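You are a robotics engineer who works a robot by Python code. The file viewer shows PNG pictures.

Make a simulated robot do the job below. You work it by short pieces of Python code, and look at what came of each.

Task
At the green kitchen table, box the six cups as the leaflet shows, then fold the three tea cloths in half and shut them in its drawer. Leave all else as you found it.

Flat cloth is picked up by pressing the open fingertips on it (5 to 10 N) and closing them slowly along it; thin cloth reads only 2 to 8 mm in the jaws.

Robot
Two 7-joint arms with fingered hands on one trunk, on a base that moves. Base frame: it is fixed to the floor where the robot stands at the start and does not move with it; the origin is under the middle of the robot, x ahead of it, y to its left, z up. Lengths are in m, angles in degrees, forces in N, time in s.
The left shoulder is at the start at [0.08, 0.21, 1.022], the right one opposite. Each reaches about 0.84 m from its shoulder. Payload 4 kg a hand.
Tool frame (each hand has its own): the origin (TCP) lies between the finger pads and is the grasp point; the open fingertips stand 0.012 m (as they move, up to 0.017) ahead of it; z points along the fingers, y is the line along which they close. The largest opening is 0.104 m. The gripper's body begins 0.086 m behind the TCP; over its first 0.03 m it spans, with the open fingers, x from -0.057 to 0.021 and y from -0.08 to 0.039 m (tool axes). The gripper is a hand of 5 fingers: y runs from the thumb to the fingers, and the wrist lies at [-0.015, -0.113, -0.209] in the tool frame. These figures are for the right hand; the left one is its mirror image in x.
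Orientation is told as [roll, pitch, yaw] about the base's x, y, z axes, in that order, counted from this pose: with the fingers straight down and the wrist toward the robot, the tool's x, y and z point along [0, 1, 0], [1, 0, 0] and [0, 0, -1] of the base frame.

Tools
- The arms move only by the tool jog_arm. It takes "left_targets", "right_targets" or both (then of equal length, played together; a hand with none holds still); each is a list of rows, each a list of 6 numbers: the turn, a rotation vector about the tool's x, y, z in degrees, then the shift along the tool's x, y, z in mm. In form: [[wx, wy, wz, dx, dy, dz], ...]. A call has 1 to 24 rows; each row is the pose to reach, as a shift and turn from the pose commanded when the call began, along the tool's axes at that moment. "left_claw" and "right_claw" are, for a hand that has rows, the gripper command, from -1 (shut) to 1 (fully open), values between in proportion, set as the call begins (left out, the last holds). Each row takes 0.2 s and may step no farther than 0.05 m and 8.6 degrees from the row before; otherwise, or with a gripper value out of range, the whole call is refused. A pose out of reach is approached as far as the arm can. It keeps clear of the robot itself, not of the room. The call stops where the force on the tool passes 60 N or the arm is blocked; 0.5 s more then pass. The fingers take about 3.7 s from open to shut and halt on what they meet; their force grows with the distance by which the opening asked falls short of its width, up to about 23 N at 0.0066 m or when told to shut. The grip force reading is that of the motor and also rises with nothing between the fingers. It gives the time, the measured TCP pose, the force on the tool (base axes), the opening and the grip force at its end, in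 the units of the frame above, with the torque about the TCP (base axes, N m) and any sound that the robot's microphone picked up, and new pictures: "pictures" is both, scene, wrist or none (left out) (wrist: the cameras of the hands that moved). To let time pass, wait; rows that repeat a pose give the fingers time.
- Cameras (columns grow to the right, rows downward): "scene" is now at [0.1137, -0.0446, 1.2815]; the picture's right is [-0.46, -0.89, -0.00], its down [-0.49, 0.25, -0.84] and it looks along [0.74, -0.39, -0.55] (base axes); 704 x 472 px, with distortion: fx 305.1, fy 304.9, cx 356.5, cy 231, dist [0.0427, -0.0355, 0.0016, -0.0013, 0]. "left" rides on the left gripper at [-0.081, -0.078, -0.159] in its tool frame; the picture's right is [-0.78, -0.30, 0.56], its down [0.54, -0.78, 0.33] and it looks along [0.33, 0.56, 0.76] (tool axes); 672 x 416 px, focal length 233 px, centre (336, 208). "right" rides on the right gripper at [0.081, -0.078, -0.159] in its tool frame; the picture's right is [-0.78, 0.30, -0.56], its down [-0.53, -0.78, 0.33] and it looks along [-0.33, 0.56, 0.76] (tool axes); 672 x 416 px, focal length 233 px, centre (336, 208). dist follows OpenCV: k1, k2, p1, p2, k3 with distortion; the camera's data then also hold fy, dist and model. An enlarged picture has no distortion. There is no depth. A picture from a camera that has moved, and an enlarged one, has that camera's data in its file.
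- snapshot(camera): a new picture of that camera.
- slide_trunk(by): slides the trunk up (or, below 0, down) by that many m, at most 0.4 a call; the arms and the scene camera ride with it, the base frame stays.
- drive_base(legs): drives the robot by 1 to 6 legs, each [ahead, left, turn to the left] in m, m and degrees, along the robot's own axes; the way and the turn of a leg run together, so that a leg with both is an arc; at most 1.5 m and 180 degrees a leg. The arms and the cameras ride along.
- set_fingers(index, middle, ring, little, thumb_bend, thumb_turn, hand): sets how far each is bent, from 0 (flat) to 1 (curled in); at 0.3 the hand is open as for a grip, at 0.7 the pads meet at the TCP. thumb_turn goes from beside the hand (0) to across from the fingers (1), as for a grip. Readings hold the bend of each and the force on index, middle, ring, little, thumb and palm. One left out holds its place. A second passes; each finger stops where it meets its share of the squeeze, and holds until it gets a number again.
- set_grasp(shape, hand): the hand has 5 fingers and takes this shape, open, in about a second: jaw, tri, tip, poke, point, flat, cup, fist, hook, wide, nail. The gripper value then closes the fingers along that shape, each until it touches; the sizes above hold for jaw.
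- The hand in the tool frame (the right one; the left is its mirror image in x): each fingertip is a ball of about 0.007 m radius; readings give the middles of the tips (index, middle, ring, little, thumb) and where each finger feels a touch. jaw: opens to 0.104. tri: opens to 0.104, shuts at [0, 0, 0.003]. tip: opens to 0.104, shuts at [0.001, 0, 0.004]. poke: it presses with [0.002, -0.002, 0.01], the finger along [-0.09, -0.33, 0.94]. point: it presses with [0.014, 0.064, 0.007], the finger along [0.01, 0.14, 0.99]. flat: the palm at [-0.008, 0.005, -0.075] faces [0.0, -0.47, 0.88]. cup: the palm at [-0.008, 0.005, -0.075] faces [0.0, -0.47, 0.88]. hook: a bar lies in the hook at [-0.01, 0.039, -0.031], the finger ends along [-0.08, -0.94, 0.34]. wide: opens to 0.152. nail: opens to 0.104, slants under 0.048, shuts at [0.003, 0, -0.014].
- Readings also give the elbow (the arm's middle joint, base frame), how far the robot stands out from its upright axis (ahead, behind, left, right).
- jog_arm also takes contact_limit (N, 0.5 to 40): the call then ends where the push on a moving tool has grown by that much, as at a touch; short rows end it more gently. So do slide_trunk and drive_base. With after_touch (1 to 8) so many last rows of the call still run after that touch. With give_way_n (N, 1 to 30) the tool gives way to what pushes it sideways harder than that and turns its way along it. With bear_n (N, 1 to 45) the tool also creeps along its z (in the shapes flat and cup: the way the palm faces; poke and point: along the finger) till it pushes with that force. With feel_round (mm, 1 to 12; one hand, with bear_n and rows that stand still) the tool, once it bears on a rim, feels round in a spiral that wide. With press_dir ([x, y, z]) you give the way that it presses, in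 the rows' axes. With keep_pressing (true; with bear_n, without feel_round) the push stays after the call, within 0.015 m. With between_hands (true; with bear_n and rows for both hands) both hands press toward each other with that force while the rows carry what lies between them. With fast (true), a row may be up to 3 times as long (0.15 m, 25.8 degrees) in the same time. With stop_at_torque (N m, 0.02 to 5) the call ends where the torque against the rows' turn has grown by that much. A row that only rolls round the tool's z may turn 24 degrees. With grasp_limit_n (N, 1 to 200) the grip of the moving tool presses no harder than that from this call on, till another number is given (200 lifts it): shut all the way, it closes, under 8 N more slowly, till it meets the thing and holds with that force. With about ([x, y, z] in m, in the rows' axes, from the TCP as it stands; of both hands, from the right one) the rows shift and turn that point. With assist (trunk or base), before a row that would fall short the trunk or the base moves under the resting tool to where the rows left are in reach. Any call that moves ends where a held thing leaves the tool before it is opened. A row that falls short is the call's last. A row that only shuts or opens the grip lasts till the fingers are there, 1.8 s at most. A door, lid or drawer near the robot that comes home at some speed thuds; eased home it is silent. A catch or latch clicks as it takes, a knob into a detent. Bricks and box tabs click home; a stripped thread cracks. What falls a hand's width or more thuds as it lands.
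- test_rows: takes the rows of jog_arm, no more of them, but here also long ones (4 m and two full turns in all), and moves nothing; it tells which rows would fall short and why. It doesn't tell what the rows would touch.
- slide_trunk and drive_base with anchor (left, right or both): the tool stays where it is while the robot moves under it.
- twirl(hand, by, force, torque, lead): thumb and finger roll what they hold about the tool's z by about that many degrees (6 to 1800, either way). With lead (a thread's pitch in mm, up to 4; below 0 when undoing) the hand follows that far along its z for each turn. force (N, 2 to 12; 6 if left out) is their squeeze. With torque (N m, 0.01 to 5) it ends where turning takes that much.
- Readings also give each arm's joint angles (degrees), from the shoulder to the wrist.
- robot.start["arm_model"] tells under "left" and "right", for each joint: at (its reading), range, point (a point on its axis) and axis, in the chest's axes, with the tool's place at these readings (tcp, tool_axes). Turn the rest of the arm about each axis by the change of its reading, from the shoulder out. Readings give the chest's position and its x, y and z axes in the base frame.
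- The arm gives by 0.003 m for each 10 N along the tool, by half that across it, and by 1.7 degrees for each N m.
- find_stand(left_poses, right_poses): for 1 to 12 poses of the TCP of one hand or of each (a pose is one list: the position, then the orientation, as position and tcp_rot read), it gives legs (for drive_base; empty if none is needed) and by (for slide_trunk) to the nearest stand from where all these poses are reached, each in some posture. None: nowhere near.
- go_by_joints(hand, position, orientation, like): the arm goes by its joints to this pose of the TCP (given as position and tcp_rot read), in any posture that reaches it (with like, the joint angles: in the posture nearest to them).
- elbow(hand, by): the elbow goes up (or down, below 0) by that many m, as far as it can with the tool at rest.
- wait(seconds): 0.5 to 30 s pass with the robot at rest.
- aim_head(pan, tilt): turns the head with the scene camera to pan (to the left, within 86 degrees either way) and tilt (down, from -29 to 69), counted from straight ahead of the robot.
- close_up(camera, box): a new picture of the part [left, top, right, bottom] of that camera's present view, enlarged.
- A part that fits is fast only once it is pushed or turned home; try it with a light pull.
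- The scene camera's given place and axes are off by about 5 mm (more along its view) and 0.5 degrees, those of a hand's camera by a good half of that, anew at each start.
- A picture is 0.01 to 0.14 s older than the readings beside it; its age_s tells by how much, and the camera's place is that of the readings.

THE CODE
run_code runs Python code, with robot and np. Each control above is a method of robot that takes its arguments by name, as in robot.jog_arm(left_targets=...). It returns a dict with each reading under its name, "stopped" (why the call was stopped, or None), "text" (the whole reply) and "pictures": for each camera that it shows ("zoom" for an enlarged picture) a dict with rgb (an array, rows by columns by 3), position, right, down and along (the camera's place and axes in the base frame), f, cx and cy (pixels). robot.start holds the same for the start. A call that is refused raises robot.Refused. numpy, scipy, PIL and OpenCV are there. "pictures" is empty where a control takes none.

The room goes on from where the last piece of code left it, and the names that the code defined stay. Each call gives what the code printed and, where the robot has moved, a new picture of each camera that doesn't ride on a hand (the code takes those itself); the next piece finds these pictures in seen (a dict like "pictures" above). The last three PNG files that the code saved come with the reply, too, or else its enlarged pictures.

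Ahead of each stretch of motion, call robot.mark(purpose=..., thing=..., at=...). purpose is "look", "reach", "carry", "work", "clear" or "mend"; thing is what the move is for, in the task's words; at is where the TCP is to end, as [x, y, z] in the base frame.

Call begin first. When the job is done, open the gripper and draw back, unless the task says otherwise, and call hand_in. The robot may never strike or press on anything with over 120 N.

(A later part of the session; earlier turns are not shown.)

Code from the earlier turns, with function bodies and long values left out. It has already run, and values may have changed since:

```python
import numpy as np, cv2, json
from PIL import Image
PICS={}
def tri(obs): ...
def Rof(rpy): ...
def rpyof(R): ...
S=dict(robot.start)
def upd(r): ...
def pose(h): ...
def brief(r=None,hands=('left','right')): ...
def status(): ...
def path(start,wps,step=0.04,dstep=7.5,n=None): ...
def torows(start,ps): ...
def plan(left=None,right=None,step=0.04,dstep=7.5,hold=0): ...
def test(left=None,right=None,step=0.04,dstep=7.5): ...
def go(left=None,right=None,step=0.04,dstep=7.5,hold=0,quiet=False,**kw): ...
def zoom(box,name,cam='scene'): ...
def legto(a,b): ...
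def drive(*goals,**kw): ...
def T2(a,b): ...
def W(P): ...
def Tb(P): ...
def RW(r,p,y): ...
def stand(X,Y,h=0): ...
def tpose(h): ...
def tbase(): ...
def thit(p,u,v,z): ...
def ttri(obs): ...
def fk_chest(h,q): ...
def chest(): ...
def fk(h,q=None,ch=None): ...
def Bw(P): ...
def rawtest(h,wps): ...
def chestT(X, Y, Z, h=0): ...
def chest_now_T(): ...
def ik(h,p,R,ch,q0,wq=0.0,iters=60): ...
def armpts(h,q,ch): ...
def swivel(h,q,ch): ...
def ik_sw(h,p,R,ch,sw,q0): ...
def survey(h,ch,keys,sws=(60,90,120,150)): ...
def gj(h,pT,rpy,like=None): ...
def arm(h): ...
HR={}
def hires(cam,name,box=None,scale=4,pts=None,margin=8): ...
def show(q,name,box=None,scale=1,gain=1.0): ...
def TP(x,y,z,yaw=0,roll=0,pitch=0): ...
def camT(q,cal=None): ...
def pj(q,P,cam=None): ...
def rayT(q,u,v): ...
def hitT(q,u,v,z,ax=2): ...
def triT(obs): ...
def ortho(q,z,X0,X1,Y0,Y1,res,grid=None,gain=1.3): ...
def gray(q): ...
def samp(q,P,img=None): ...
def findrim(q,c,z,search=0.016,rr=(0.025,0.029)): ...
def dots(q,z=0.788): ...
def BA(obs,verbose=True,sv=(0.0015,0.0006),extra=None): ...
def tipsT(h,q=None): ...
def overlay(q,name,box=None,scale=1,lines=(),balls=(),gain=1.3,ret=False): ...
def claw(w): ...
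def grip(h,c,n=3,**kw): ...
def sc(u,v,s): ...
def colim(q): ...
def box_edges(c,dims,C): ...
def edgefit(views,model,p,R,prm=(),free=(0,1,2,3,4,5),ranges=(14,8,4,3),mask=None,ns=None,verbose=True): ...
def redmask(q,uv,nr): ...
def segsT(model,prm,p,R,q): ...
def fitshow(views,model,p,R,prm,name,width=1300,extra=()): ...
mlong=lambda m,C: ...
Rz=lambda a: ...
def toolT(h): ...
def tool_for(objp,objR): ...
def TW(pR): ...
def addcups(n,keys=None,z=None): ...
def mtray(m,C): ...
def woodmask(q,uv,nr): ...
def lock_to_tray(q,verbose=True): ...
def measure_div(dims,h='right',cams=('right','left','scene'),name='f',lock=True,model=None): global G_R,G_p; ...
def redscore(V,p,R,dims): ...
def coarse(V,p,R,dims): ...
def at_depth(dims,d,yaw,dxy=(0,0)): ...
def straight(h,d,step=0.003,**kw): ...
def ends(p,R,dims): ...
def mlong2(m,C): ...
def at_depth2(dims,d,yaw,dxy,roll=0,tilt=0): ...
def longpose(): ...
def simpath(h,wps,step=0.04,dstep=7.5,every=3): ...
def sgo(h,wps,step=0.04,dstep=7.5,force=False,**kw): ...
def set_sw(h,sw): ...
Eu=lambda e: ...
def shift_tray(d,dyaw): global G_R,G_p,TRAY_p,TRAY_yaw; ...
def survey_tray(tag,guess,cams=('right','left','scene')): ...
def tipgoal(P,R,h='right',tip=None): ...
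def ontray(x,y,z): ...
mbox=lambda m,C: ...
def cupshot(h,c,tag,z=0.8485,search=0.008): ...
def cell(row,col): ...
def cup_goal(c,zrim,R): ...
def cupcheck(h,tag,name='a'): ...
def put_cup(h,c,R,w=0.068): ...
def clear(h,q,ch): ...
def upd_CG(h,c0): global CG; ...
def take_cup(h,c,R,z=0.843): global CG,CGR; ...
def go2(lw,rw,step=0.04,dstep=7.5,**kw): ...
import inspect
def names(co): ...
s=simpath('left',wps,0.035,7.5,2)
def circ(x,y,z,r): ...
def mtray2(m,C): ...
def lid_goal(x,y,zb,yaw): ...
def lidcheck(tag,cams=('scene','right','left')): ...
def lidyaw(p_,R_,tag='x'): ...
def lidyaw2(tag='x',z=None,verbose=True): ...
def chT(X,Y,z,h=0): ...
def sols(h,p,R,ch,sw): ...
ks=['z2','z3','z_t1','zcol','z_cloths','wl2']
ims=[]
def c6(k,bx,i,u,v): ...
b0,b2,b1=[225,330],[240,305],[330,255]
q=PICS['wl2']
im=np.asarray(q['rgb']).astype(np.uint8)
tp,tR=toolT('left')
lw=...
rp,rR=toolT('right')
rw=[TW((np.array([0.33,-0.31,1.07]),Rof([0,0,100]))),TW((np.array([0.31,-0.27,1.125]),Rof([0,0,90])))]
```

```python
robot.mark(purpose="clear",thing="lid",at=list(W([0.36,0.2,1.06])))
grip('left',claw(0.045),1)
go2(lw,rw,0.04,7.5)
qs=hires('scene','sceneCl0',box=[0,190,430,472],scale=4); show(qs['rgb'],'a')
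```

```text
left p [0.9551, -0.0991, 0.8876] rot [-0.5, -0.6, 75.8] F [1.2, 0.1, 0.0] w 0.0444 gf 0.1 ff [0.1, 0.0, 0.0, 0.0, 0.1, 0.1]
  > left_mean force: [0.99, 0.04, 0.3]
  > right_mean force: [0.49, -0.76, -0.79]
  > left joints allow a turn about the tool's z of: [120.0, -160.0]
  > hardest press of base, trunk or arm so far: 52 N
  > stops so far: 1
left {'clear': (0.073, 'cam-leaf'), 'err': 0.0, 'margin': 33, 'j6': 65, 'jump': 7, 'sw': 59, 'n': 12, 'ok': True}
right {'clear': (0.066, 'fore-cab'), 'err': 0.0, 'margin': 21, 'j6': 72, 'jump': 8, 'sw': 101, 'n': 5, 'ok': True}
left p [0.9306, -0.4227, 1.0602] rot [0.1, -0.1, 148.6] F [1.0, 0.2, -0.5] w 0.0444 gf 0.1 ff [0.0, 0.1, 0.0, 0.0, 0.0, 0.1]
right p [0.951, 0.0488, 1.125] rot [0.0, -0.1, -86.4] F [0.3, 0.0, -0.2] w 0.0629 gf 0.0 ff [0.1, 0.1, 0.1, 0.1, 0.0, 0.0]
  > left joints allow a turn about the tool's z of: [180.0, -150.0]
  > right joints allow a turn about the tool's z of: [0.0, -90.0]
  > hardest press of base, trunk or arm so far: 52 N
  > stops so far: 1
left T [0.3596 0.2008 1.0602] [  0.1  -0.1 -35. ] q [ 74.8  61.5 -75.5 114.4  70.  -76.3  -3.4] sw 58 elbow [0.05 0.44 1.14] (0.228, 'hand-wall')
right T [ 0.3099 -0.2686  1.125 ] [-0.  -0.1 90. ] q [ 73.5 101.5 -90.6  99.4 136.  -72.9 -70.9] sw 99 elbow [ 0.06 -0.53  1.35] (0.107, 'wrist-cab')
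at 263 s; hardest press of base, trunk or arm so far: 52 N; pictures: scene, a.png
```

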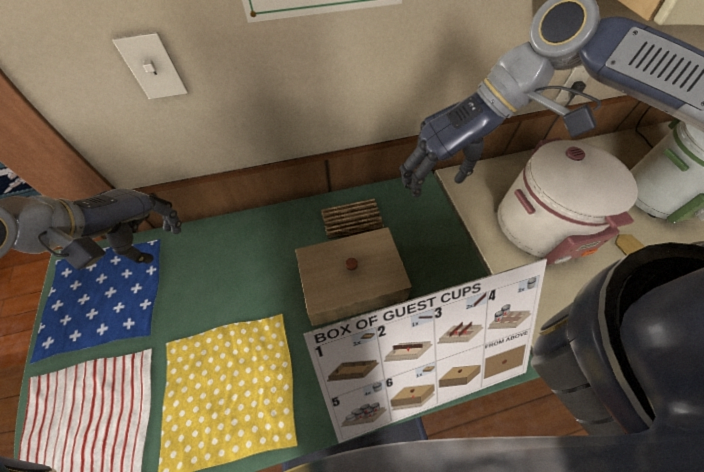

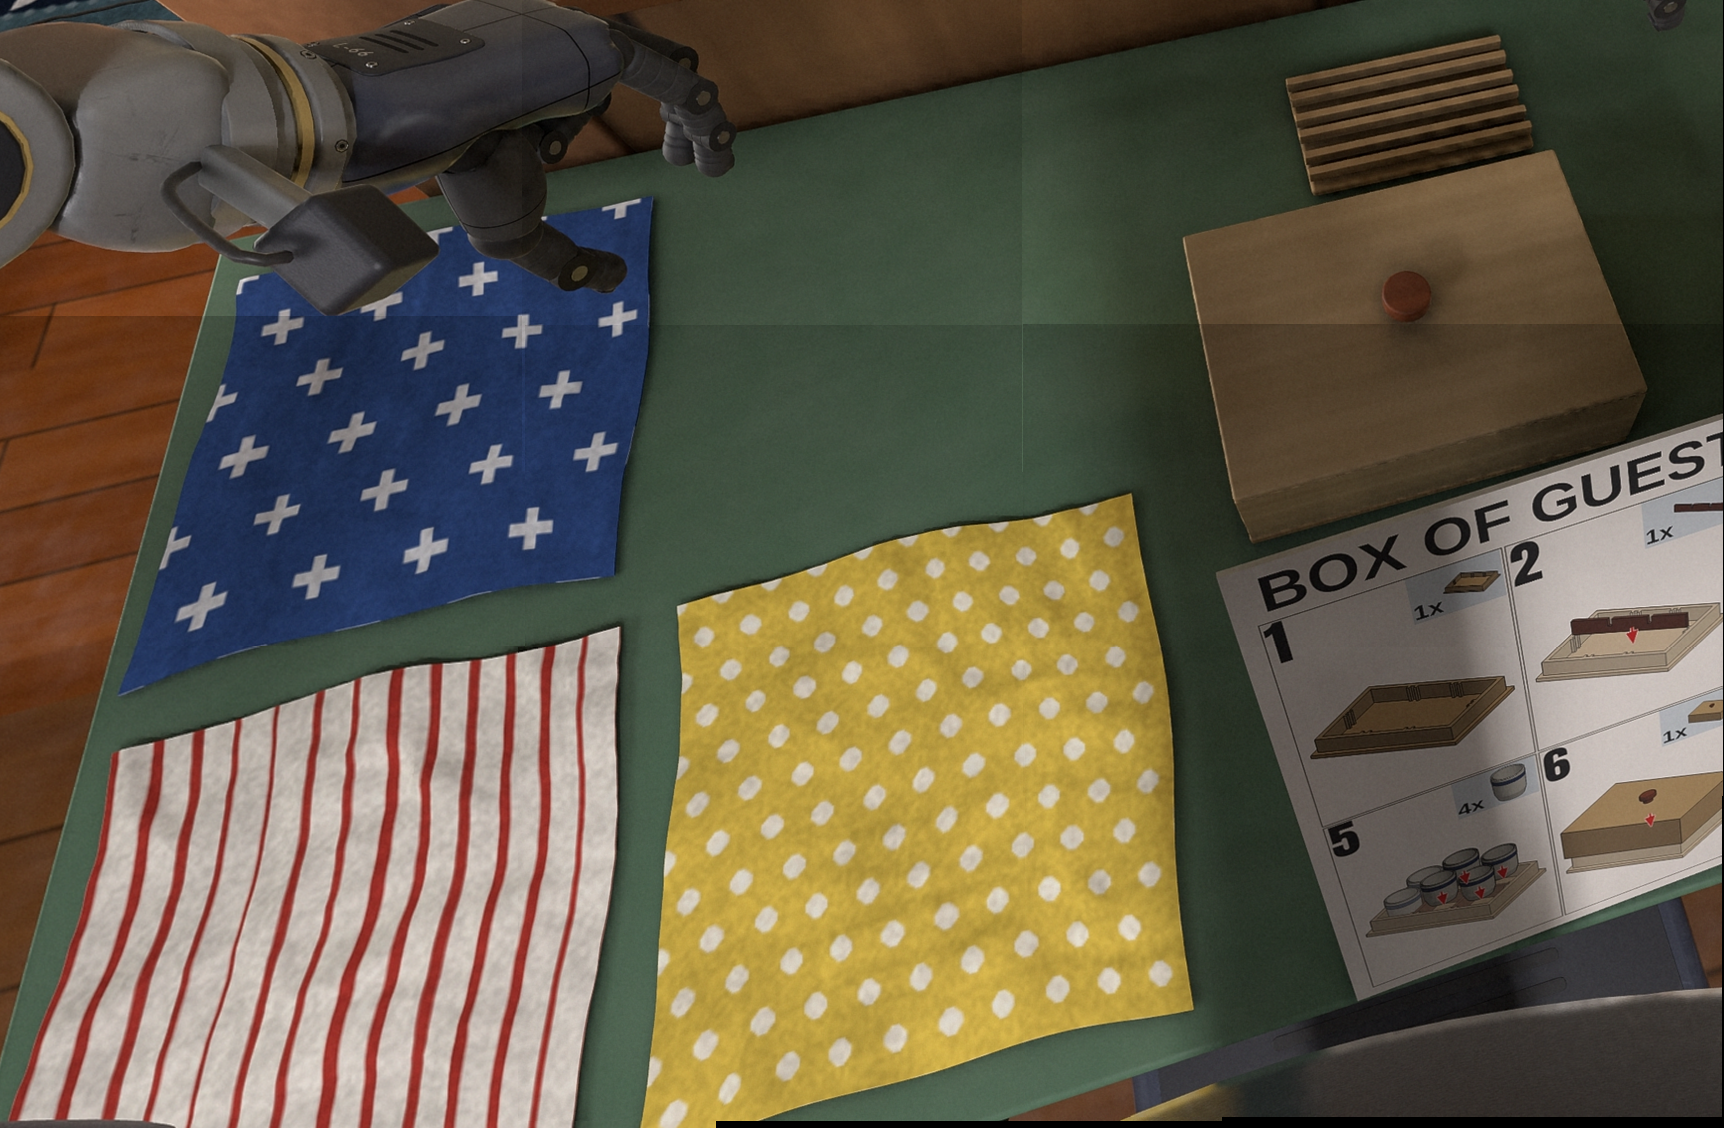

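```python
rp,_=toolT('right')
robot.mark(purpose="reach",thing="drawer",at=list(W([-0.016,0.246,0.703])))
drive(stand(-0.55,0.45,0))
r=upd(robot.slide_trunk(by=-0.13)); brief(r); status()
r=upd(robot.aim_head(pan=-8,tilt=52)); print(tbase(),tpose('left'),tpose('right'))
```

```text
left p [1.4232, -0.876, 1.0601] rot [0.0, -0.1, 148.5] F [-0.6, 0.3, -0.5] w 0.0444 gf 0.1 ff [0.0, 0.0, 0.1, 0.1, 0.1, 0.0]
right p [1.444, -0.404, 1.1256] rot [-0.1, -0.1, -86.5] F [0.1, -0.8, -0.6] w 0.0629 gf 0.1 ff [0.1, 0.1, 0.1, 0.0, 0.0, 0.0]
  > hardest press of base, trunk or arm so far: 52 N
  > stops so far: 1
t 267.7 base [1.8495, -0.6139, -176.7] out [0.5, 0.27, 0.54, 0.57] chest [1.8474, -0.6187, 1.2913] trunk [-0.666, 0.174] head [-14.9, 57.9]
left p [1.4234, -0.8755, 0.931] rot [0.0, -0.2, 148.4] F [-0.1, -0.1, 0.3] w 0.0444 gf 0.1 ff [0.1, 0.0, 0.0, 0.1, 0.0, 0.0]
right p [1.4442, -0.404, 0.9962] rot [-0.1, -0.1, -86.5] F [0.9, -0.8, -0.2] w 0.0629 gf 0.1 ff [0.1, 0.1, 0.0, 0.0, 0.0, 0.0]
  > hardest press of base, trunk or arm so far: 52 N
  > stops so far: 1
t 269.9 base [1.8495, -0.6139, -176.7] out [0.5, 0.27, 0.54, 0.57] chest [1.8476, -0.6185, 1.1609] trunk [-0.536, 0.304] head [-14.9, 57.9]
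(np.float64(-0.5456946557212039), np.float64(0.44864997795309947), -0.2599999999999909) (array([-0.104 ,  0.6834,  0.9304]), array([  0.  ,  -0.1 , -35.06])) (array([-0.1541,  0.214 ,  0.9957]), array([-0.  , -0.1 , 89.94]))
at 271 s; hardest press of base, trunk or arm so far: 52 N; pictures: scene
```

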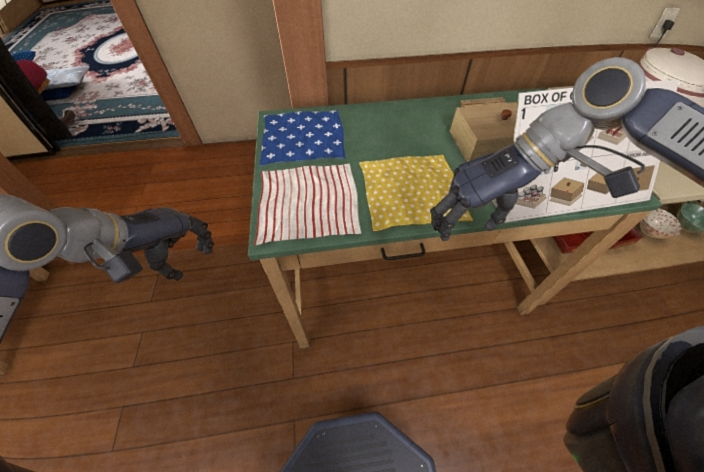

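```python
qd=hires('scene','sceneDr0',box=[235,90,530,290],scale=5)
bar=np.array([[0.018,0.3015,0.703],[-0.016,0.3015,0.703],[-0.016,0.19,0.703],[0.018,0.19,0.703]])
L=[bar,np.array([[0,0.64,0.7824],[0,-0.1,0.7824]]),np.array([[0,0.64,0.7535],[0,-0.1,0.7535]]),np.array([[0.018,0.52,0.75],[0.018,0.52,0.653],[0.018,-0.03,0.653],[0.018,-0.03,0.75]])]
overlay(qd,'a',None,1,L)
o1=ortho(qd,0.785,-0.02,0.62,0.02,0.66,0.0008,0.05); o2=ortho(HR['sceneCl0'],0.785,-0.02,0.62,0.02,0.66,0.0008,0.05)
Image.fromarray(np.hstack([o1,o2])).save('b.png')
```

```text
at 271 s; hardest press of base, trunk or arm so far: 52 N; pictures: a.png, b.png
```

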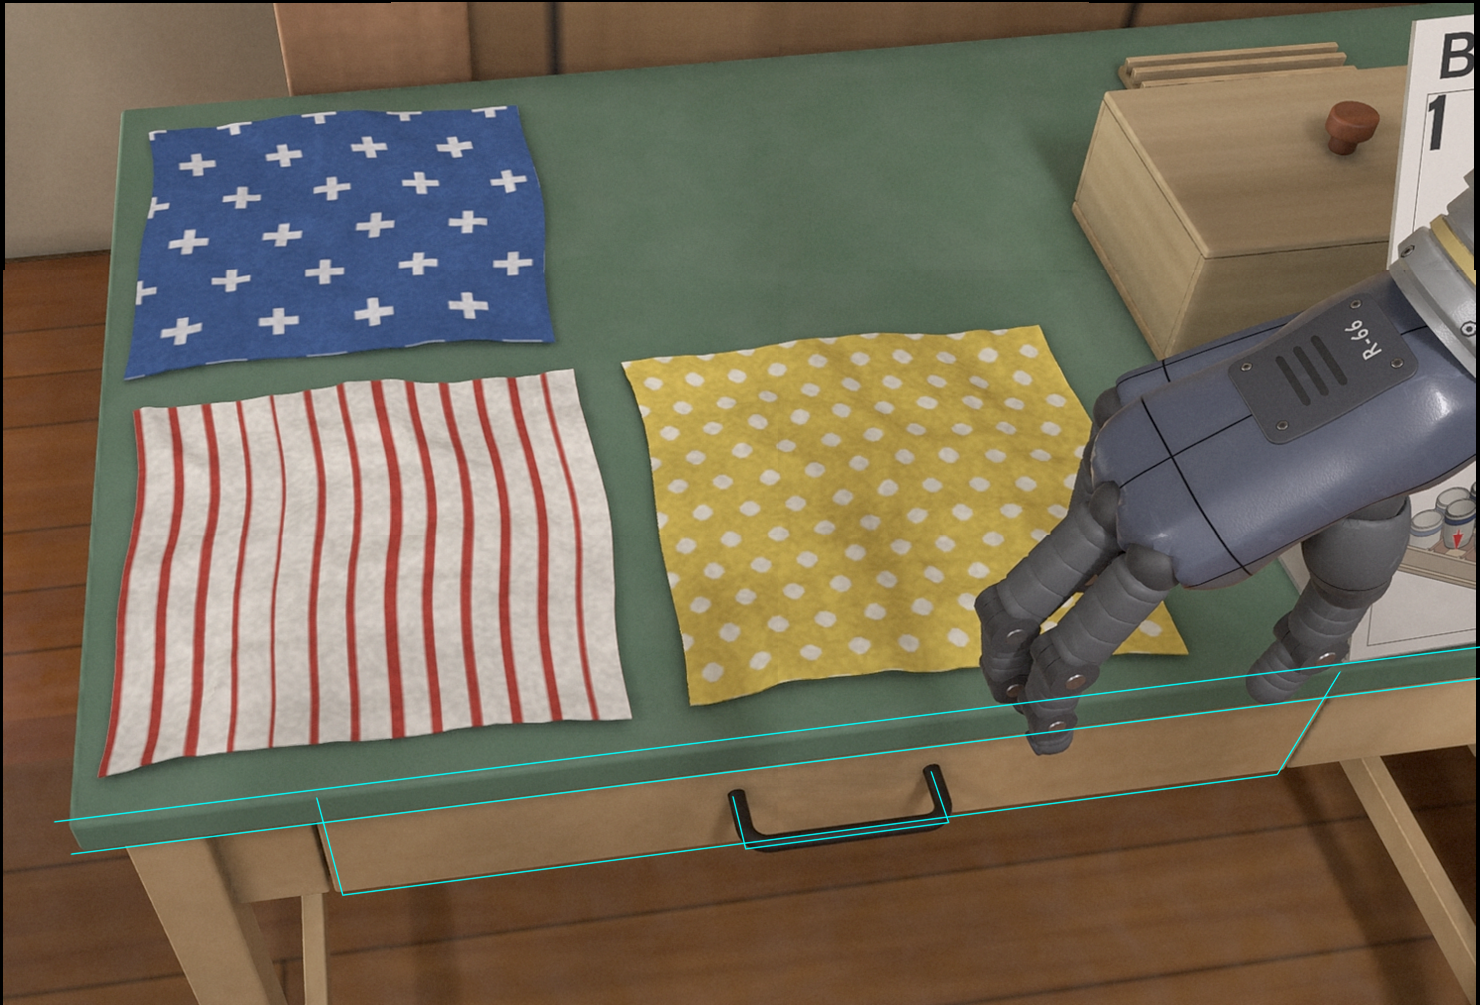

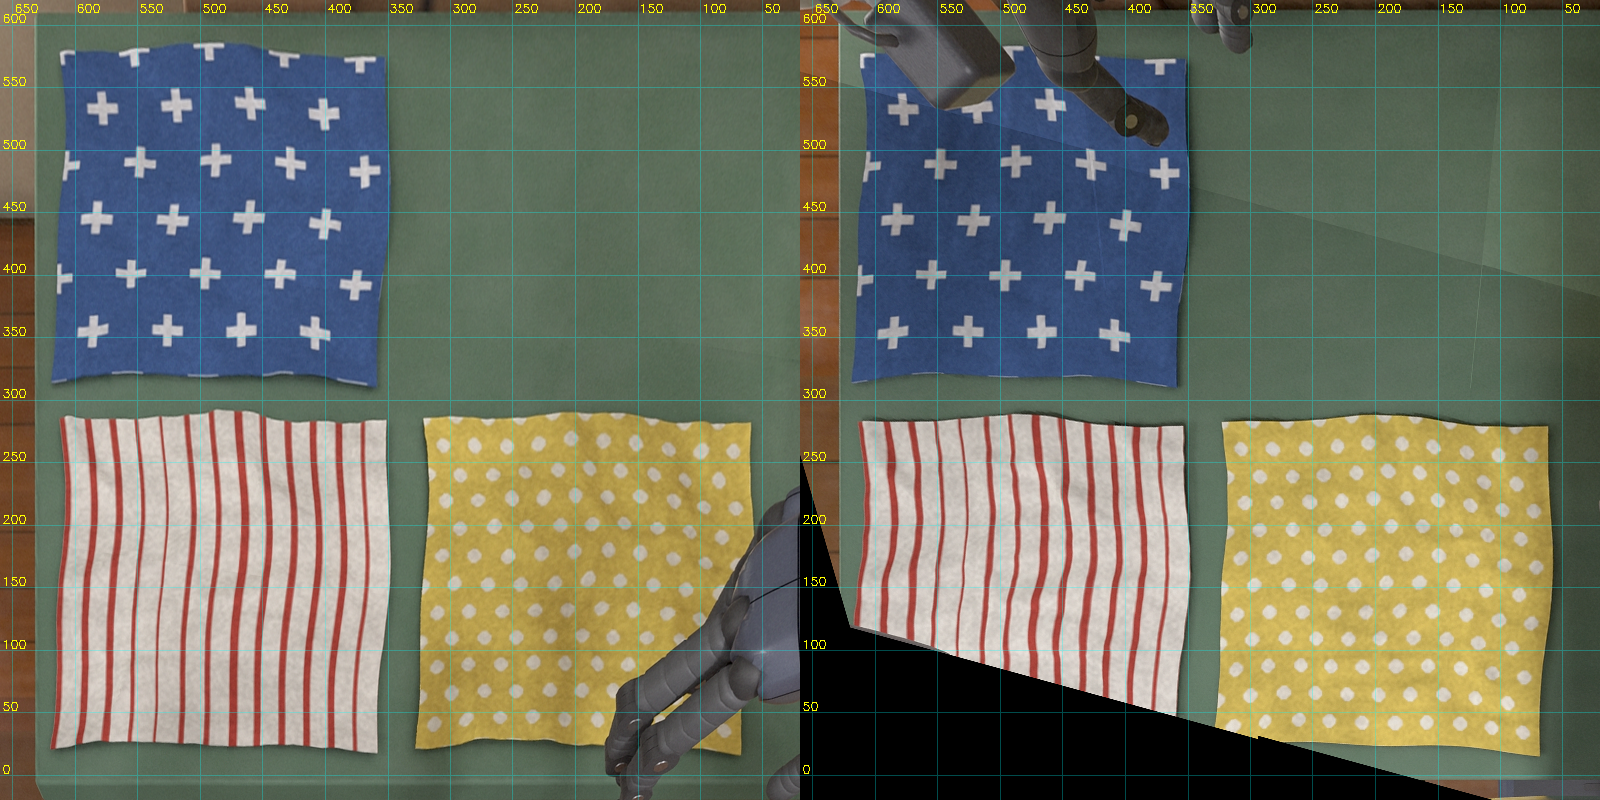

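```python
CL=dict(red=dict(xl=0.154,xr=0.150,yl=0.612,yr=0.349),yellow=dict(xl=0.153,xr=0.148,yl=0.320,yr=0.058),blue=dict(xl=0.446,xr=0.442,yl=0.611,yr=0.349))
HB=np.array([-0.016,0.245,0.703]); RH=Rof([0,-60,0])
print(RH.round(2))
pre=HB-0.05*RH[:,2]
rw=[TW((np.array([-0.14,0.235,0.86]),Rof([0,-10,40]))),TW((np.array([-0.10,0.245,0.76]),Rof([0,-45,5]))),TW((pre,RH))]
print(simpath('right',rw+[TW((HB,RH)),TW((HB-[0.24,0,0],RH))],0.04,7.5,2))
test(right=rw+[TW((HB,RH)),TW((HB-[0.24,0,0],RH))])
ch=chest_now_T()
for sw in(0,15,30,45):
    for p in(pre,HB-[0.12,0,0],HB-[0.24,0,0]):
        out=[]
        for q0 in([0,-20,0,70,0,40,0],[-40,-20,40,70,150,-40,-150],[-40,-20,40,70,-150,-40,150],[70,20,-100,70,100,-40,-100],[70,20,-100,70,-100,-40,100]):
            q,e=ik_sw('right',p,RH,ch,sw,np.array(q0,float))
            if e<1e-3 and not any(np.abs(q-o).max()<3 for o in out): out.append(q)
        print(sw,p.round(2),[o.round().astype(int).tolist() for o in out])
```

```text
[[ 0.    0.5   0.87]
 [ 1.    0.    0.  ]
 [ 0.    0.87 -0.5 ]]
1 [-0.15   0.22   0.956] [-1. -3. 75.] [ 79.  93. -93. 106. 125. -62. -59.] e0.000 sw94 (0.287, 'hand-leaf')
3 [-0.146  0.226  0.917] [-1. -6. 61.] [  83.   90. -101.  112.  116.  -45.  -47.] e0.000 sw96 (0.275, 'hand-leaf')
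5 [-0.142  0.232  0.877] [-0. -9. 46.] [  83.   91. -114.  116.  100.  -24.  -27.] e0.000 sw104 (0.266, 'hand-leaf')
7 [-0.133  0.237  0.843] [ -2. -16.  35.] [  90.   77. -120.  118.   54.  -18.    9.] e0.000 sw94 (0.259, 'hand-leaf')
9 [-0.121  0.24   0.813] [ -3. -26.  25.] [ 106.   55. -129.  116.   24.  -15.   15.] e0.000 sw71 (0.252, 'hand-leaf')
11 [-0.109  0.243  0.783] [ -2. -37.  14.] [ 106.   50. -142.  107.  -74.  -21.  110.] e0.000 sw72 (0.25, 'hand-leaf')
13 [-0.091  0.245  0.753] [ -0. -48.   4.] [ 102.   41. -146.   93.  -97.  -42.  133.] e0.012 sw66 (0.243, 'hand-leaf')
15 [-0.047  0.245  0.721] [  0. -60.  -0.] [ 104.   23. -138.   69. -128.  -49.  154.] e0.000 sw43 (0.236, 'hand-leaf')
17 [-0.059  0.245  0.703] [  0. -60.  -0.] [ 105.   22. -140.   65. -130.  -53.  157.] e0.000 sw44 (0.246, 'hand-leaf')
19 [-0.138  0.245  0.703] [  0. -60.  -0.] [ 106.   34. -146.   74. -115.  -68.  150.] e0.141 sw70 (0.212, 'hand-leaf')
21 [-0.217  0.245  0.703] [  0. -60.  -0.] [ 106.   45. -146.   83. -114.  -85.  145.] e0.298 sw85 (0.225, 'hand-leaf')
22 [-0.256  0.245  0.703] [  0. -60.  -0.] [ 106.   48. -146.   87. -118.  -94.  143.] e0.369 sw89 (0.253, 'hand-leaf')
{'clear': (0.209, 'hand-leaf'), 'err': 0.3688, 'margin': 0, 'j6': 13, 'jump': 62, 'sw': 89, 'n': 23, 'ok': False}
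every row is in reach
0 [-0.06  0.24  0.73] [[5, -15, 0, 73, -8, 39, 7]]
0 [-0.14  0.24  0.7 ] [[9, -24, 0, 72, -11, 50, 9]]
0 [-0.26  0.24  0.7 ] []
15 [-0.06  0.24  0.73] [[-29, -16, 20, 73, 15, 40, -7], [-32, -17, 21, 73, -162, -40, 171]]
15 [-0.14  0.24  0.7 ] [[-13, -25, 7, 72, 8, 50, -3]]
15 [-0.26  0.24  0.7 ] []
30 [-0.06  0.24  0.73] [[-54, -20, 32, 73, 36, 44, -19], [-54, -20, 32, 73, -144, -44, 161]]
30 [-0.14  0.24  0.7 ] [[-33, -26, 13, 72, 27, 52, -14], [-33, -26, 13, 72, -153, -52, 166]]
30 [-0.26  0.24  0.7 ] []
45 [-0.06  0.24  0.73] [[-73, -25, 38, 73, 54, 50, -28], [-73, -25, 38, 73, -126, -50, 152], [106, 26, -142, 73, -125, -50, 152]]
45 [-0.14  0.24  0.7 ] [[-51, -29, 17, 72, 44, 57, -23], [-51, -29, 17, 72, -136, -58, 157]]
45 [-0.26  0.24  0.7 ] [[103, -35, 5, 75, -97, 109, 40], [103, -35, 5, 75, 83, -109, -140]]
at 271 s; hardest press of base, trunk or arm so far: 52 N; pictures: scene
```

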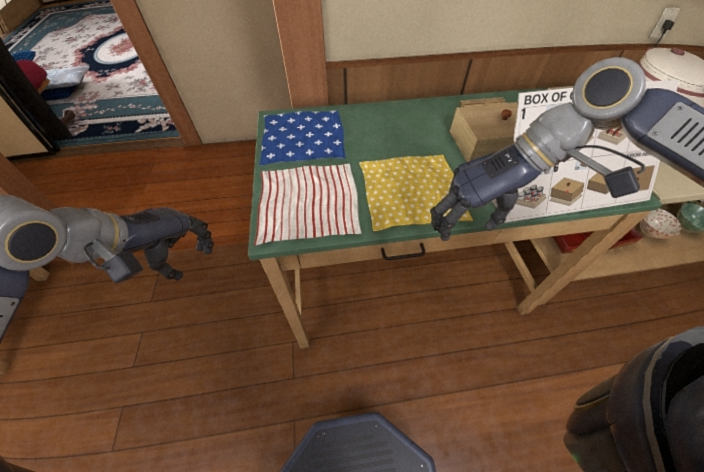

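```python
def jsim(h,q0,q1,ch,n=10):
    q0=np.array(q0,float); q1=np.array(q1,float); p0=fk(h,q0,ch)[0]; p1_=fk(h,q1,ch)[0]; mx=0
    for t in np.linspace(0,1,n+1):
        q=q0+(q1-q0)*t; pp,RR,P,A=fk(h,q,ch); u=(p1_-p0)/np.linalg.norm(p1_-p0); d=pp-p0; dev=np.linalg.norm(d-u*np.clip(d@u,0,np.linalg.norm(p1_-p0))); mx=max(mx,dev)
        print('%.1f'%t,pp.round(3),'z axis',RR[:,2].round(2),'wrist',P[5].round(2),'elbow',P[3].round(2),'dev %.2f'%dev,clear(h,q,ch))
qn=np.array(S['right_joint angles'])
for back,sw in((0.08,5),(0.08,20)):
    q1,e=ik_sw('right',HB-back*RH[:,2],RH,ch,sw,np.array([0,-20,0,70,0,40,0.])); print(q1.round(),e); jsim('right',qn,q1,ch)
    q=q1
    for p in [HB-0.04*RH[:,2],HB]+[HB-[d,0,0] for d in(0.06,0.12,0.18,0.24,0.28)]:
        q,e=ik('right',p,RH,ch,q); print('   ',p.round(2),q.round(),round(e,4),fk('right',q,ch)[2][3].round(2))
```

```text
[ -4. -20.   4.  79.  -1.  38.   3.] 7.196051602256642e-09
0.0 [-0.156  0.216  0.997] z axis [ 0. -0. -1.] wrist [-0.14  0.1   1.21] elbow [-0.4  -0.05  1.2 ] dev 0.00 (0.303, 'wrist-leaf')
0.1 [-0.07   0.271  1.017] z axis [ 0.26  0.14 -0.96] wrist [-0.12  0.13  1.2 ] elbow [-0.36 -0.04  1.13] dev 0.10 (0.294, 'wrist-leaf')
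0.2 [0.001 0.316 1.054] z axis [ 0.46  0.29 -0.84] wrist [-0.11  0.15  1.19] elbow [-0.33 -0.01  1.07] dev 0.19 (0.284, 'wrist-leaf')
0.3 [0.058 0.335 1.09 ] z axis [ 0.61  0.4  -0.68] wrist [-0.09  0.16  1.16] elbow [-0.32  0.03  1.01] dev 0.26 (0.27, 'wrist-leaf')
0.4 [0.101 0.33  1.103] z axis [ 0.73  0.43 -0.53] wrist [-0.08  0.18  1.12] elbow [-0.31  0.08  0.96] dev 0.30 (0.256, 'wrist-leaf')
0.5 [0.129 0.309 1.082] z axis [ 0.82  0.38 -0.43] wrist [-0.08  0.2   1.07] elbow [-0.33  0.13  0.92] dev 0.31 (0.245, 'wrist-leaf')
0.6 [0.135 0.283 1.027] z axis [ 0.87  0.29 -0.39] wrist [-0.09  0.22  1.  ] elbow [-0.37  0.18  0.89] dev 0.29 (0.223, 'hand-leaf')
0.7 [0.115 0.263 0.952] z axis [ 0.9   0.17 -0.4 ] wrist [-0.12  0.23  0.93] elbow [-0.41  0.22  0.87] dev 0.25 (0.21, 'hand-leaf')
0.8 [0.067 0.251 0.872] z axis [ 0.9   0.06 -0.44] wrist [-0.17  0.25  0.86] elbow [-0.47  0.24  0.86] dev 0.18 (0.209, 'hand-leaf')
0.9 [-0.001  0.246  0.8  ] z axis [ 0.88 -0.   -0.47] wrist [-0.24  0.25  0.8 ] elbow [-0.53  0.25  0.87] dev 0.10 (0.219, 'hand-leaf')
1.0 [-0.085  0.245  0.743] z axis [ 0.87  0.   -0.5 ] wrist [-0.32  0.23  0.75] elbow [-0.59  0.24  0.89] dev 0.00 (0.257, 'hand-leaf')
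    [-0.05  0.24  0.72] [ -4. -13.   5.  70.  -2.  39.   3.] 0.0 [-0.55  0.24  0.87]
    [-0.02  0.24  0.7 ] [-4. -5.  7. 60. -4. 42.  4.] 0.0 [-0.51  0.24  0.86]
    [-0.08  0.24  0.7 ] [ -5. -15.   5.  67.  -1.  45.   2.] 0.0 [-0.56  0.24  0.88]
    [-0.14  0.24  0.7 ] [ -4. -24.   4.  72.   0.  49.   2.] 0.0 [-0.61  0.24  0.9 ]
    [-0.2   0.24  0.7 ] [ -4. -33.   3.  74.   1.  56.   1.] 0.0 [-0.65  0.24  0.92]
    [-0.26  0.24  0.7 ] [ -3. -41.   3.  75.   1.  63.   1.] 0.0 [-0.68  0.23  0.95]
    [-0.3   0.24  0.7 ] [ -3. -45.   2.  73.   1.  69.   1.] 0.0 [-0.69  0.24  0.96]
[-29. -22.  17.  79.  22.  40. -12.] 1.743022471881819e-08
0.0 [-0.156  0.216  0.997] z axis [ 0. -0. -1.] wrist [-0.14  0.1   1.21] elbow [-0.4  -0.05  1.2 ] dev 0.00 (0.303, 'wrist-leaf')
0.1 [-0.073  0.296  1.029] z axis [ 0.26  0.2  -0.94] wrist [-0.12  0.14  1.21] elbow [-0.35 -0.03  1.13] dev 0.12 (0.299, 'wrist-leaf')
0.2 [-0.011  0.364  1.08 ] z axis [ 0.44  0.41 -0.8 ] wrist [-0.1   0.18  1.2 ] elbow [-0.31  0.01  1.07] dev 0.22 (0.297, 'wrist-leaf')
0.3 [0.036 0.403 1.125] z axis [ 0.57  0.56 -0.61] wrist [-0.09  0.2   1.17] elbow [-0.29  0.06  1.01] dev 0.30 (0.292, 'wrist-leaf')
0.4 [0.076 0.413 1.142] z axis [ 0.66  0.62 -0.43] wrist [-0.08  0.23  1.13] elbow [-0.29  0.11  0.95] dev 0.34 (0.287, 'wrist-leaf')
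0.5 [0.107 0.403 1.114] z axis [ 0.74  0.59 -0.33] wrist [-0.08  0.26  1.07] elbow [-0.31  0.17  0.91] dev 0.34 (0.287, 'wrist-leaf')
0.6 [0.118 0.386 1.044] z axis [ 0.81  0.49 -0.32] wrist [-0.09  0.28  1.  ] elbow [-0.36  0.21  0.88] dev 0.32 (0.294, 'wrist-leaf')
0.7 [0.1   0.364 0.949] z axis [ 0.85  0.37 -0.38] wrist [-0.13  0.3   0.93] elbow [-0.42  0.24  0.87] dev 0.27 (0.293, 'hand-leaf')
0.8 [0.052 0.334 0.854] z axis [ 0.86  0.22 -0.46] wrist [-0.18  0.3   0.85] elbow [-0.48  0.24  0.86] dev 0.19 (0.277, 'hand-leaf')
0.9 [-0.015  0.293  0.782] z axis [ 0.86  0.09 -0.51] wrist [-0.25  0.28  0.79] elbow [-0.54  0.22  0.87] dev 0.09 (0.259, 'hand-leaf')
1.0 [-0.085  0.245  0.743] z axis [ 0.87  0.   -0.5 ] wrist [-0.32  0.23  0.75] elbow [-0.58  0.19  0.89] dev 0.00 (0.257, 'hand-leaf')
    [-0.05  0.24  0.72] [-34. -15.  24.  70.  17.  40.  -8.] 0.0 [-0.55  0.2   0.88]
    [-0.02  0.24  0.7 ] [-38.  -6.  34.  60.   6.  42.  -1.] 0.0 [-0.51  0.22  0.86]
    [-0.08  0.24  0.7 ] [-36. -17.  22.  67.  21.  46. -10.] 0.0 [-0.56  0.19  0.88]
    [-0.14  0.24  0.7 ] [-33. -26.  13.  72.  28.  52. -14.] 0.0 [-0.6   0.17  0.9 ]
    [-0.2   0.24  0.7 ] [-30. -34.   6.  74.  30.  60. -16.] 0.0 [-0.63  0.15  0.93]
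    [-0.26  0.24  0.7 ] [-28. -41.  -0.  75.  30.  67. -16.] 0.0 [-0.66  0.15  0.95]
    [-0.3   0.24  0.7 ] [-26. -45.  -4.  73.  29.  73. -16.] 0.0 [-0.67  0.14  0.96]
at 271 s; hardest press of base, trunk or arm so far: 52 N; pictures: none, as the robot has not moved
```

```python
for pM,pit in(((-0.13,0.245,0.88),-75),((-0.16,0.245,0.87),-72)):
    q1,e=ik_sw('right',np.array(pM),Rof([0,pit,0]),ch,8,np.array([0,-20,0,70,0,40,0.])); print(q1.round(),e); jsim('right',qn,q1,ch)
    q=q1
    for t in(0.33,0.66,1):
        p=np.array(pM)+(HB-0.045*RH[:,2]-pM)*t; q,e=ik('right',p,Rof([0,pit+(-60-pit)*t,0]),ch,q); print('   ',p.round(2),q.round(),round(e,4))
```

```text
[ -4. -33.   4. 100.   1.  44.   2.] 4.0902146594625505e-13
0.0 [-0.156  0.216  0.997] z axis [ 0. -0. -1.] wrist [-0.14  0.1   1.21] elbow [-0.4  -0.05  1.2 ] dev 0.00 (0.303, 'wrist-leaf')
0.1 [-0.08   0.285  1.015] z axis [ 0.25  0.17 -0.95] wrist [-0.13  0.14  1.2 ] elbow [-0.36 -0.04  1.13] dev 0.10 (0.3, 'wrist-leaf')
0.2 [-0.02   0.343  1.057] z axis [ 0.46  0.35 -0.82] wrist [-0.12  0.16  1.18] elbow [-0.33 -0.    1.06] dev 0.20 (0.299, 'wrist-leaf')
0.3 [0.025 0.371 1.103] z axis [ 0.61  0.48 -0.62] wrist [-0.11  0.19  1.16] elbow [-0.32  0.04  0.99] dev 0.26 (0.296, 'wrist-leaf')
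0.4 [0.058 0.367 1.131] z axis [ 0.74  0.52 -0.43] wrist [-0.12  0.2   1.12] elbow [-0.33  0.09  0.94] dev 0.29 (0.292, 'wrist-leaf')
0.5 [0.079 0.34  1.124] z axis [ 0.84  0.46 -0.29] wrist [-0.12  0.22  1.08] elbow [-0.35  0.15  0.9 ] dev 0.29 (0.289, 'wrist-leaf')
0.6 [0.079 0.304 1.084] z axis [ 0.92  0.33 -0.23] wrist [-0.14  0.24  1.02] elbow [-0.4   0.2   0.87] dev 0.27 (0.27, 'hand-leaf')
0.7 [0.055 0.272 1.023] z axis [ 0.96  0.18 -0.22] wrist [-0.17  0.25  0.96] elbow [-0.46  0.23  0.86] dev 0.22 (0.254, 'hand-leaf')
0.8 [0.007 0.25  0.962] z axis [ 0.97  0.05 -0.25] wrist [-0.22  0.26  0.9 ] elbow [-0.52  0.25  0.87] dev 0.15 (0.254, 'hand-leaf')
0.9 [-0.057  0.241  0.913] z axis [ 0.97 -0.02 -0.26] wrist [-0.29  0.25  0.86] elbow [-0.59  0.25  0.89] dev 0.08 (0.27, 'hand-leaf')
1.0 [-0.13   0.245  0.88 ] z axis [ 0.97  0.   -0.26] wrist [-0.36  0.23  0.82] elbow [-0.65  0.23  0.92] dev 0.00 (0.303, 'hand-leaf')
    [-0.11  0.24  0.83] [ -4. -27.   5.  92.   1.  42.   2.] 0.0
    [-0.08  0.24  0.78] [ -5. -21.   5.  82.   0.  40.   2.] 0.0
    [-0.05  0.24  0.73] [ -6. -14.   6.  72.  -1.  39.   2.] 0.0
[  1. -39.   3. 103.  -4.  45.   5.] 2.5987673227579565e-10
0.0 [-0.156  0.216  0.997] z axis [ 0. -0. -1.] wrist [-0.14  0.1   1.21] elbow [-0.4  -0.05  1.2 ] dev 0.00 (0.303, 'wrist-leaf')
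0.1 [-0.081  0.284  1.012] z axis [ 0.25  0.17 -0.95] wrist [-0.13  0.14  1.19] elbow [-0.37 -0.04  1.12] dev 0.10 (0.299, 'wrist-leaf')
0.2 [-0.021  0.338  1.052] z axis [ 0.45  0.35 -0.82] wrist [-0.12  0.16  1.17] elbow [-0.34 -0.    1.05] dev 0.19 (0.296, 'wrist-leaf')
0.3 [0.025 0.363 1.095] z axis [ 0.62  0.48 -0.63] wrist [-0.12  0.18  1.15] elbow [-0.33  0.04  0.99] dev 0.25 (0.293, 'wrist-leaf')
0.4 [0.058 0.355 1.119] z axis [ 0.74  0.5  -0.44] wrist [-0.12  0.2   1.11] elbow [-0.34  0.1   0.93] dev 0.28 (0.288, 'wrist-leaf')
0.5 [0.075 0.325 1.109] z axis [ 0.85  0.43 -0.3 ] wrist [-0.13  0.21  1.06] elbow [-0.37  0.15  0.89] dev 0.28 (0.284, 'hand-leaf')
0.6 [0.071 0.287 1.067] z axis [ 0.92  0.3  -0.24] wrist [-0.15  0.23  1.01] elbow [-0.42  0.2   0.87] dev 0.25 (0.259, 'hand-leaf')
0.7 [0.04  0.256 1.006] z axis [ 0.96  0.15 -0.25] wrist [-0.19  0.25  0.95] elbow [-0.48  0.24  0.86] dev 0.20 (0.247, 'hand-leaf')
0.8 [-0.014  0.237  0.946] z axis [ 0.96  0.02 -0.27] wrist [-0.25  0.25  0.9 ] elbow [-0.55  0.26  0.87] dev 0.14 (0.253, 'hand-leaf')
0.9 [-0.083  0.234  0.901] z axis [ 0.96 -0.04 -0.29] wrist [-0.32  0.25  0.85] elbow [-0.61  0.26  0.9 ] dev 0.08 (0.279, 'hand-leaf')
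1.0 [-0.16   0.245  0.87 ] z axis [ 0.95  0.   -0.31] wrist [-0.39  0.23  0.83] elbow [-0.67  0.25  0.94] dev 0.00 (0.323, 'hand-leaf')
    [-0.13  0.24  0.82] [  1. -31.   2.  94.  -4.  42.   5.] 0.0
    [-0.09  0.24  0.77] [  0. -23.   2.  84.  -4.  40.   5.] 0.0
    [-0.05  0.24  0.73] [  0. -14.   2.  72.  -5.  39.   5.] 0.0
at 271 s; hardest press of base, trunk or arm so far: 52 N; pictures: none, as the robot has not moved
```

```python
RH=Rof([0,-70,0]); pM=np.array([-0.125,0.245,0.88])
q1,e=ik_sw('right',pM,Rof([0,-76,0]),ch,8,np.array([0,-20,0,70,0,40,0.])); print(q1.round())
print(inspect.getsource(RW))
robot.mark(purpose="reach",thing="drawer handle",at=list(W(HB)))
gj('right',pM,(0,-76,0),like=q1); arm('right')
pre=HB-0.04*RH[:,2]
rw=[TW((np.array([-0.085,0.245,0.76]),Rof([0,-72,0]))),TW((pre,RH))]
s=simpath('right',rw+[TW((HB,RH)),TW((HB-[0.26,0,0],RH))],0.035,7.5,2); print(s)
if s['ok']:
    sgo('right',rw,0.035,7.5,right_claw=claw(0.03))
    P=[(HB[0]+x,HB[1]+y,HB[2]+z) for x in(-.06,.04) for y in(-.08,.08) for z in(-0.04,0.07)]
    V=[hires('right','rightH',pts=P,scale=3),hires('scene','sceneH',pts=P,scale=6),hires('left','leftH',pts=P,scale=6)]
    ims=[overlay(q,None,None,600/q['rgb'].shape[0],[bar],[(t,0.007) for t in tipsT('right')[[0,1,4]]],ret=True)[:598] for q in V]; show(np.hstack(ims),'a')
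```

```text
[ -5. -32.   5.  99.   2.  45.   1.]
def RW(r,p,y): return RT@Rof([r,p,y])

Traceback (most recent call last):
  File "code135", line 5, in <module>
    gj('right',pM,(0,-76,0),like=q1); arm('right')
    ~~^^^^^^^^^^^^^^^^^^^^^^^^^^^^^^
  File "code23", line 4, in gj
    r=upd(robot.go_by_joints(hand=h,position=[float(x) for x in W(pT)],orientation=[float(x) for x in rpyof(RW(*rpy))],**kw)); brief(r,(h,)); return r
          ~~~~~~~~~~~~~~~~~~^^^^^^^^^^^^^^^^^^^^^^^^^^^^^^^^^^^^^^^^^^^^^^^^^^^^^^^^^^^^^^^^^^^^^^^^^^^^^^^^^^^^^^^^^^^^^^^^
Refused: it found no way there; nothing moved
at 271 s; hardest press of base, trunk or arm so far: 52 N; pictures: scene
```

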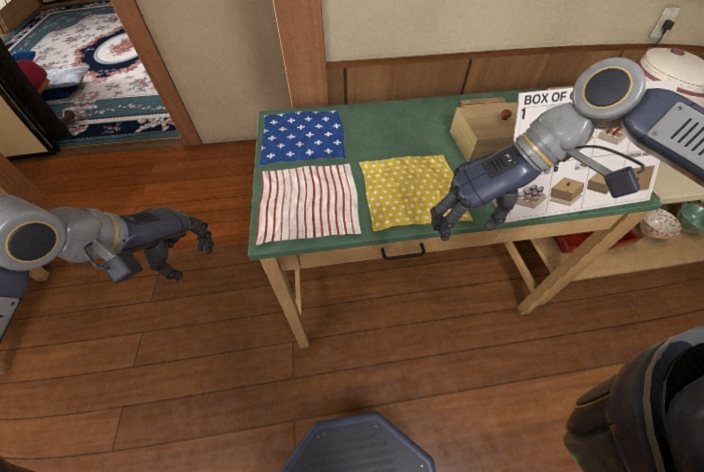

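```python
def jstat(h,q0,q1,ch,n=10):
    Ps=np.array([fk(h,q0+(q1-q0)*t,ch)[0] for t in np.linspace(0,1,n+1)]); u=Ps[-1]-Ps[0]; L_=np.linalg.norm(u); u/=max(L_,1e-9); d=Ps-Ps[0]
    dev=np.linalg.norm(d-np.outer(np.clip(d@u,0,L_),u),axis=1).max()
    return dev,np.linalg.norm(np.diff(Ps,axis=0),axis=1).sum(),Ps
qn=np.array(S['right_joint angles']); ch=chest_now_T()
# stage 1 by rows (min-norm), stage 2 by joints
res=[]
for p_,rpy in(((-0.13,0.23,0.93),(0,-10,55)),((-0.10,0.24,0.95),(0,-20,50)),((-0.08,0.25,0.97),(0,-30,45)),((-0.06,0.26,0.98),(20,-30,45)),((-0.06,0.26,0.98),(-20,-30,45))):
    q=qn; j6=99
    for pp,RR in path(toolT('right'),[(np.array(p_),Rof(rpy))]):
        q,e=ik('right',pp,RR,ch,q); j6=min(j6,abs(q[5]))
    print(p_,rpy,q.round(),round(j6),np.round(jstat('right',q,q1,ch)[:2],2))
from scipy.optimize import minimize
def cost(qm):
    d1,l1,P1=jstat('right',qn,qm,ch,6); d2,l2_,P2=jstat('right',qm,q1,ch,6); P_=np.vstack([P1,P2])
    return l1+l2_+0.002*(np.linalg.norm(qm-qn)+np.linalg.norm(qm-q1))+5*np.maximum(0,0.88-P_[:,2]).max()+5*max(0,max(d1,d2)-0.15)
f=minimize(cost,(qn+q1)/2,method='Nelder-Mead',options=dict(maxfev=1500,initial_simplex=(qn+q1)/2+np.vstack([np.zeros(7),20*np.eye(7)]))); qm=f.x; print(qm.round(),f.fun)
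jsim('right',qn,qm,ch,5); jsim('right',qm,q1,ch,5)
```

```text
(-0.13, 0.23, 0.93) (0, -10, 55) [  84.   90. -100.  112.  117.  -41.  -43.] 41 [0.33 0.76]
(-0.1, 0.24, 0.95) (0, -20, 50) [ 85.  85. -99. 111. 119. -35. -45.] 35 [0.29 0.7 ]
(-0.08, 0.25, 0.97) (0, -30, 45) [ 87.  79. -99. 112. 120. -27. -47.] 27 [0.25 0.66]
(-0.06, 0.26, 0.98) (20, -30, 45) [ 76.  75. -91.  93. 138. -48. -53.] 48 [0.19 0.54]
(-0.06, 0.26, 0.98) (-20, -30, 45) [ 85.  72. -98. 124.  48. -26.   7.] 17 [0.25 0.66]
[ 72.   4. -62. 114.  35. -45. -31.] 0.9589351062442892
0.0 [-0.156  0.216  0.997] z axis [ 0. -0. -1.] wrist [-0.14  0.1   1.21] elbow [-0.4  -0.05  1.2 ] dev 0.00 (0.303, 'wrist-leaf')
0.2 [-0.117  0.241  0.96 ] z axis [ 0.15  0.08 -0.98] wrist [-0.15  0.11  1.16] elbow [-0.4  -0.04  1.1 ] dev 0.02 (0.284, 'hand-leaf')
0.4 [-0.076  0.268  0.943] z axis [ 0.31  0.17 -0.94] wrist [-0.16  0.12  1.11] elbow [-0.41 -0.01  1.01] dev 0.03 (0.274, 'hand-leaf')
0.6 [-0.039  0.281  0.94 ] z axis [ 0.46  0.21 -0.86] wrist [-0.18  0.14  1.07] elbow [-0.43  0.05  0.93] dev 0.03 (0.266, 'hand-leaf')
0.8 [-0.015  0.276  0.938] z axis [ 0.57  0.2  -0.8 ] wrist [-0.2   0.16  1.04] elbow [-0.45  0.14  0.88] dev 0.02 (0.256, 'hand-leaf')
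1.0 [-0.011  0.256  0.925] z axis [ 0.63  0.13 -0.76] wrist [-0.22  0.19  1.01] elbow [-0.48  0.23  0.86] dev 0.00 (0.246, 'hand-leaf')
0.0 [-0.011  0.256  0.925] z axis [ 0.63  0.13 -0.76] wrist [-0.22  0.19  1.01] elbow [-0.48  0.23  0.86] dev 0.00 (0.246, 'hand-leaf')
0.2 [0.008 0.251 0.93 ] z axis [ 0.75  0.11 -0.65] wrist [-0.22  0.22  0.98] elbow [-0.5   0.26  0.86] dev 0.02 (0.242, 'hand-leaf')
0.4 [-0.     0.245  0.916] z axis [ 0.82  0.04 -0.56] wrist [-0.24  0.24  0.94] elbow [-0.53  0.28  0.87] dev 0.02 (0.244, 'hand-leaf')
0.6 [-0.03   0.24   0.895] z axis [ 0.88 -0.03 -0.48] wrist [-0.27  0.26  0.9 ] elbow [-0.57  0.29  0.88] dev 0.02 (0.255, 'hand-leaf')
0.8 [-0.073  0.24   0.881] z axis [ 0.93 -0.06 -0.37] wrist [-0.31  0.25  0.85] elbow [-0.61  0.27  0.9 ] dev 0.02 (0.274, 'hand-leaf')
1.0 [-0.125  0.245  0.88 ] z axis [ 0.97  0.   -0.24] wrist [-0.36  0.23  0.82] elbow [-0.64  0.23  0.92] dev 0.00 (0.299, 'hand-leaf')
at 271 s; hardest press of base, trunk or arm so far: 52 N; pictures: none, as the robot has not moved
```

```python
q1,e=ik_sw('right',pM,Rof([0,-76,0]),ch,15,np.array([0,-20,0,70,0,40,0.])); print(q1.round())
def cost(qm):
    d1,l1,P1=jstat('right',qn,qm,ch,6); d2,l2_,P2=jstat('right',qm,q1,ch,6); P_=np.vstack([P1,P2])
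    ey=max(fk('right',qm+(q1-qm)*t,ch)[2][3][1] for t in(0,0.2,0.4,0.6,0.8))
    return l1+l2_+0.002*(np.linalg.norm(qm-qn)+np.linalg.norm(qm-q1))+5*np.maximum(0,0.88-P_[:,2]).max()+5*max(0,max(d1,d2)-0.15)+10*max(0,ey-0.24)
f=minimize(cost,np.array([45,20,-50,110,40,-45,-30.]),method='Nelder-Mead',options=dict(maxfev=1200,initial_simplex=np.array([45,20,-50,110,40,-45,-30.])+np.vstack([np.zeros(7),15*np.eye(7)]))); qm=f.x; print(qm.round(),f.fun)
jsim('right',qn,qm,ch,5); jsim('right',qm,q1,ch,5)
pm,Rm=fk('right',qm,ch)[:2]; print(pm,rpyof(Rm))
```

```text
[-15. -32.   9.  99.  11.  46.  -6.]
[ 58.  48. -57.  98.  81. -67. -50.] 1.1080073444768634
0.0 [-0.156  0.216  0.997] z axis [ 0. -0. -1.] wrist [-0.14  0.1   1.21] elbow [-0.4  -0.05  1.2 ] dev 0.00 (0.303, 'wrist-leaf')
0.2 [-0.122  0.236  0.992] z axis [ 0.11  0.05 -0.99] wrist [-0.13  0.11  1.19] elbow [-0.39 -0.04  1.14] dev 0.01 (0.295, 'wrist-leaf')
0.4 [-0.089  0.255  0.99 ] z axis [ 0.21  0.11 -0.97] wrist [-0.13  0.12  1.18] elbow [-0.37 -0.03  1.09] dev 0.01 (0.287, 'hand-leaf')
0.6 [-0.058  0.268  0.988] z axis [ 0.3   0.17 -0.94] wrist [-0.13  0.12  1.16] elbow [-0.37 -0.01  1.04] dev 0.02 (0.276, 'hand-leaf')
0.8 [-0.031  0.275  0.983] z axis [ 0.36  0.21 -0.91] wrist [-0.12  0.12  1.14] elbow [-0.36  0.02  0.99] dev 0.01 (0.263, 'hand-leaf')
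1.0 [-0.008  0.275  0.969] z axis [ 0.4   0.24 -0.88] wrist [-0.13  0.12  1.11] elbow [-0.37  0.05  0.95] dev 0.00 (0.247, 'hand-leaf')
0.0 [-0.008  0.275  0.969] z axis [ 0.4   0.24 -0.88] wrist [-0.13  0.12  1.11] elbow [-0.37  0.05  0.95] dev 0.00 (0.247, 'hand-leaf')
0.2 [0.056 0.32  1.003] z axis [ 0.63  0.39 -0.68] wrist [-0.12  0.17  1.06] elbow [-0.37  0.13  0.9 ] dev 0.09 (0.256, 'wrist-leaf')
0.4 [0.075 0.316 0.987] z axis [ 0.78  0.35 -0.52] wrist [-0.14  0.22  1.  ] elbow [-0.41  0.2   0.87] dev 0.09 (0.258, 'hand-leaf')
0.6 [0.043 0.289 0.932] z axis [ 0.87  0.19 -0.45] wrist [-0.19  0.26  0.92] elbow [-0.49  0.24  0.86] dev 0.06 (0.253, 'hand-leaf')
0.8 [-0.033  0.259  0.885] z axis [ 0.92  0.02 -0.38] wrist [-0.27  0.26  0.86] elbow [-0.57  0.24  0.88] dev 0.05 (0.263, 'hand-leaf')
1.0 [-0.125  0.245  0.88 ] z axis [ 0.97  0.   -0.24] wrist [-0.36  0.23  0.82] elbow [-0.64  0.2   0.92] dev 0.00 (0.299, 'hand-leaf')
[-0.0083  0.275   0.9689] [-15.0427 -23.6487  64.2607]
at 271 s; hardest press of base, trunk or arm so far: 52 N; pictures: none, as the robot has not moved
```

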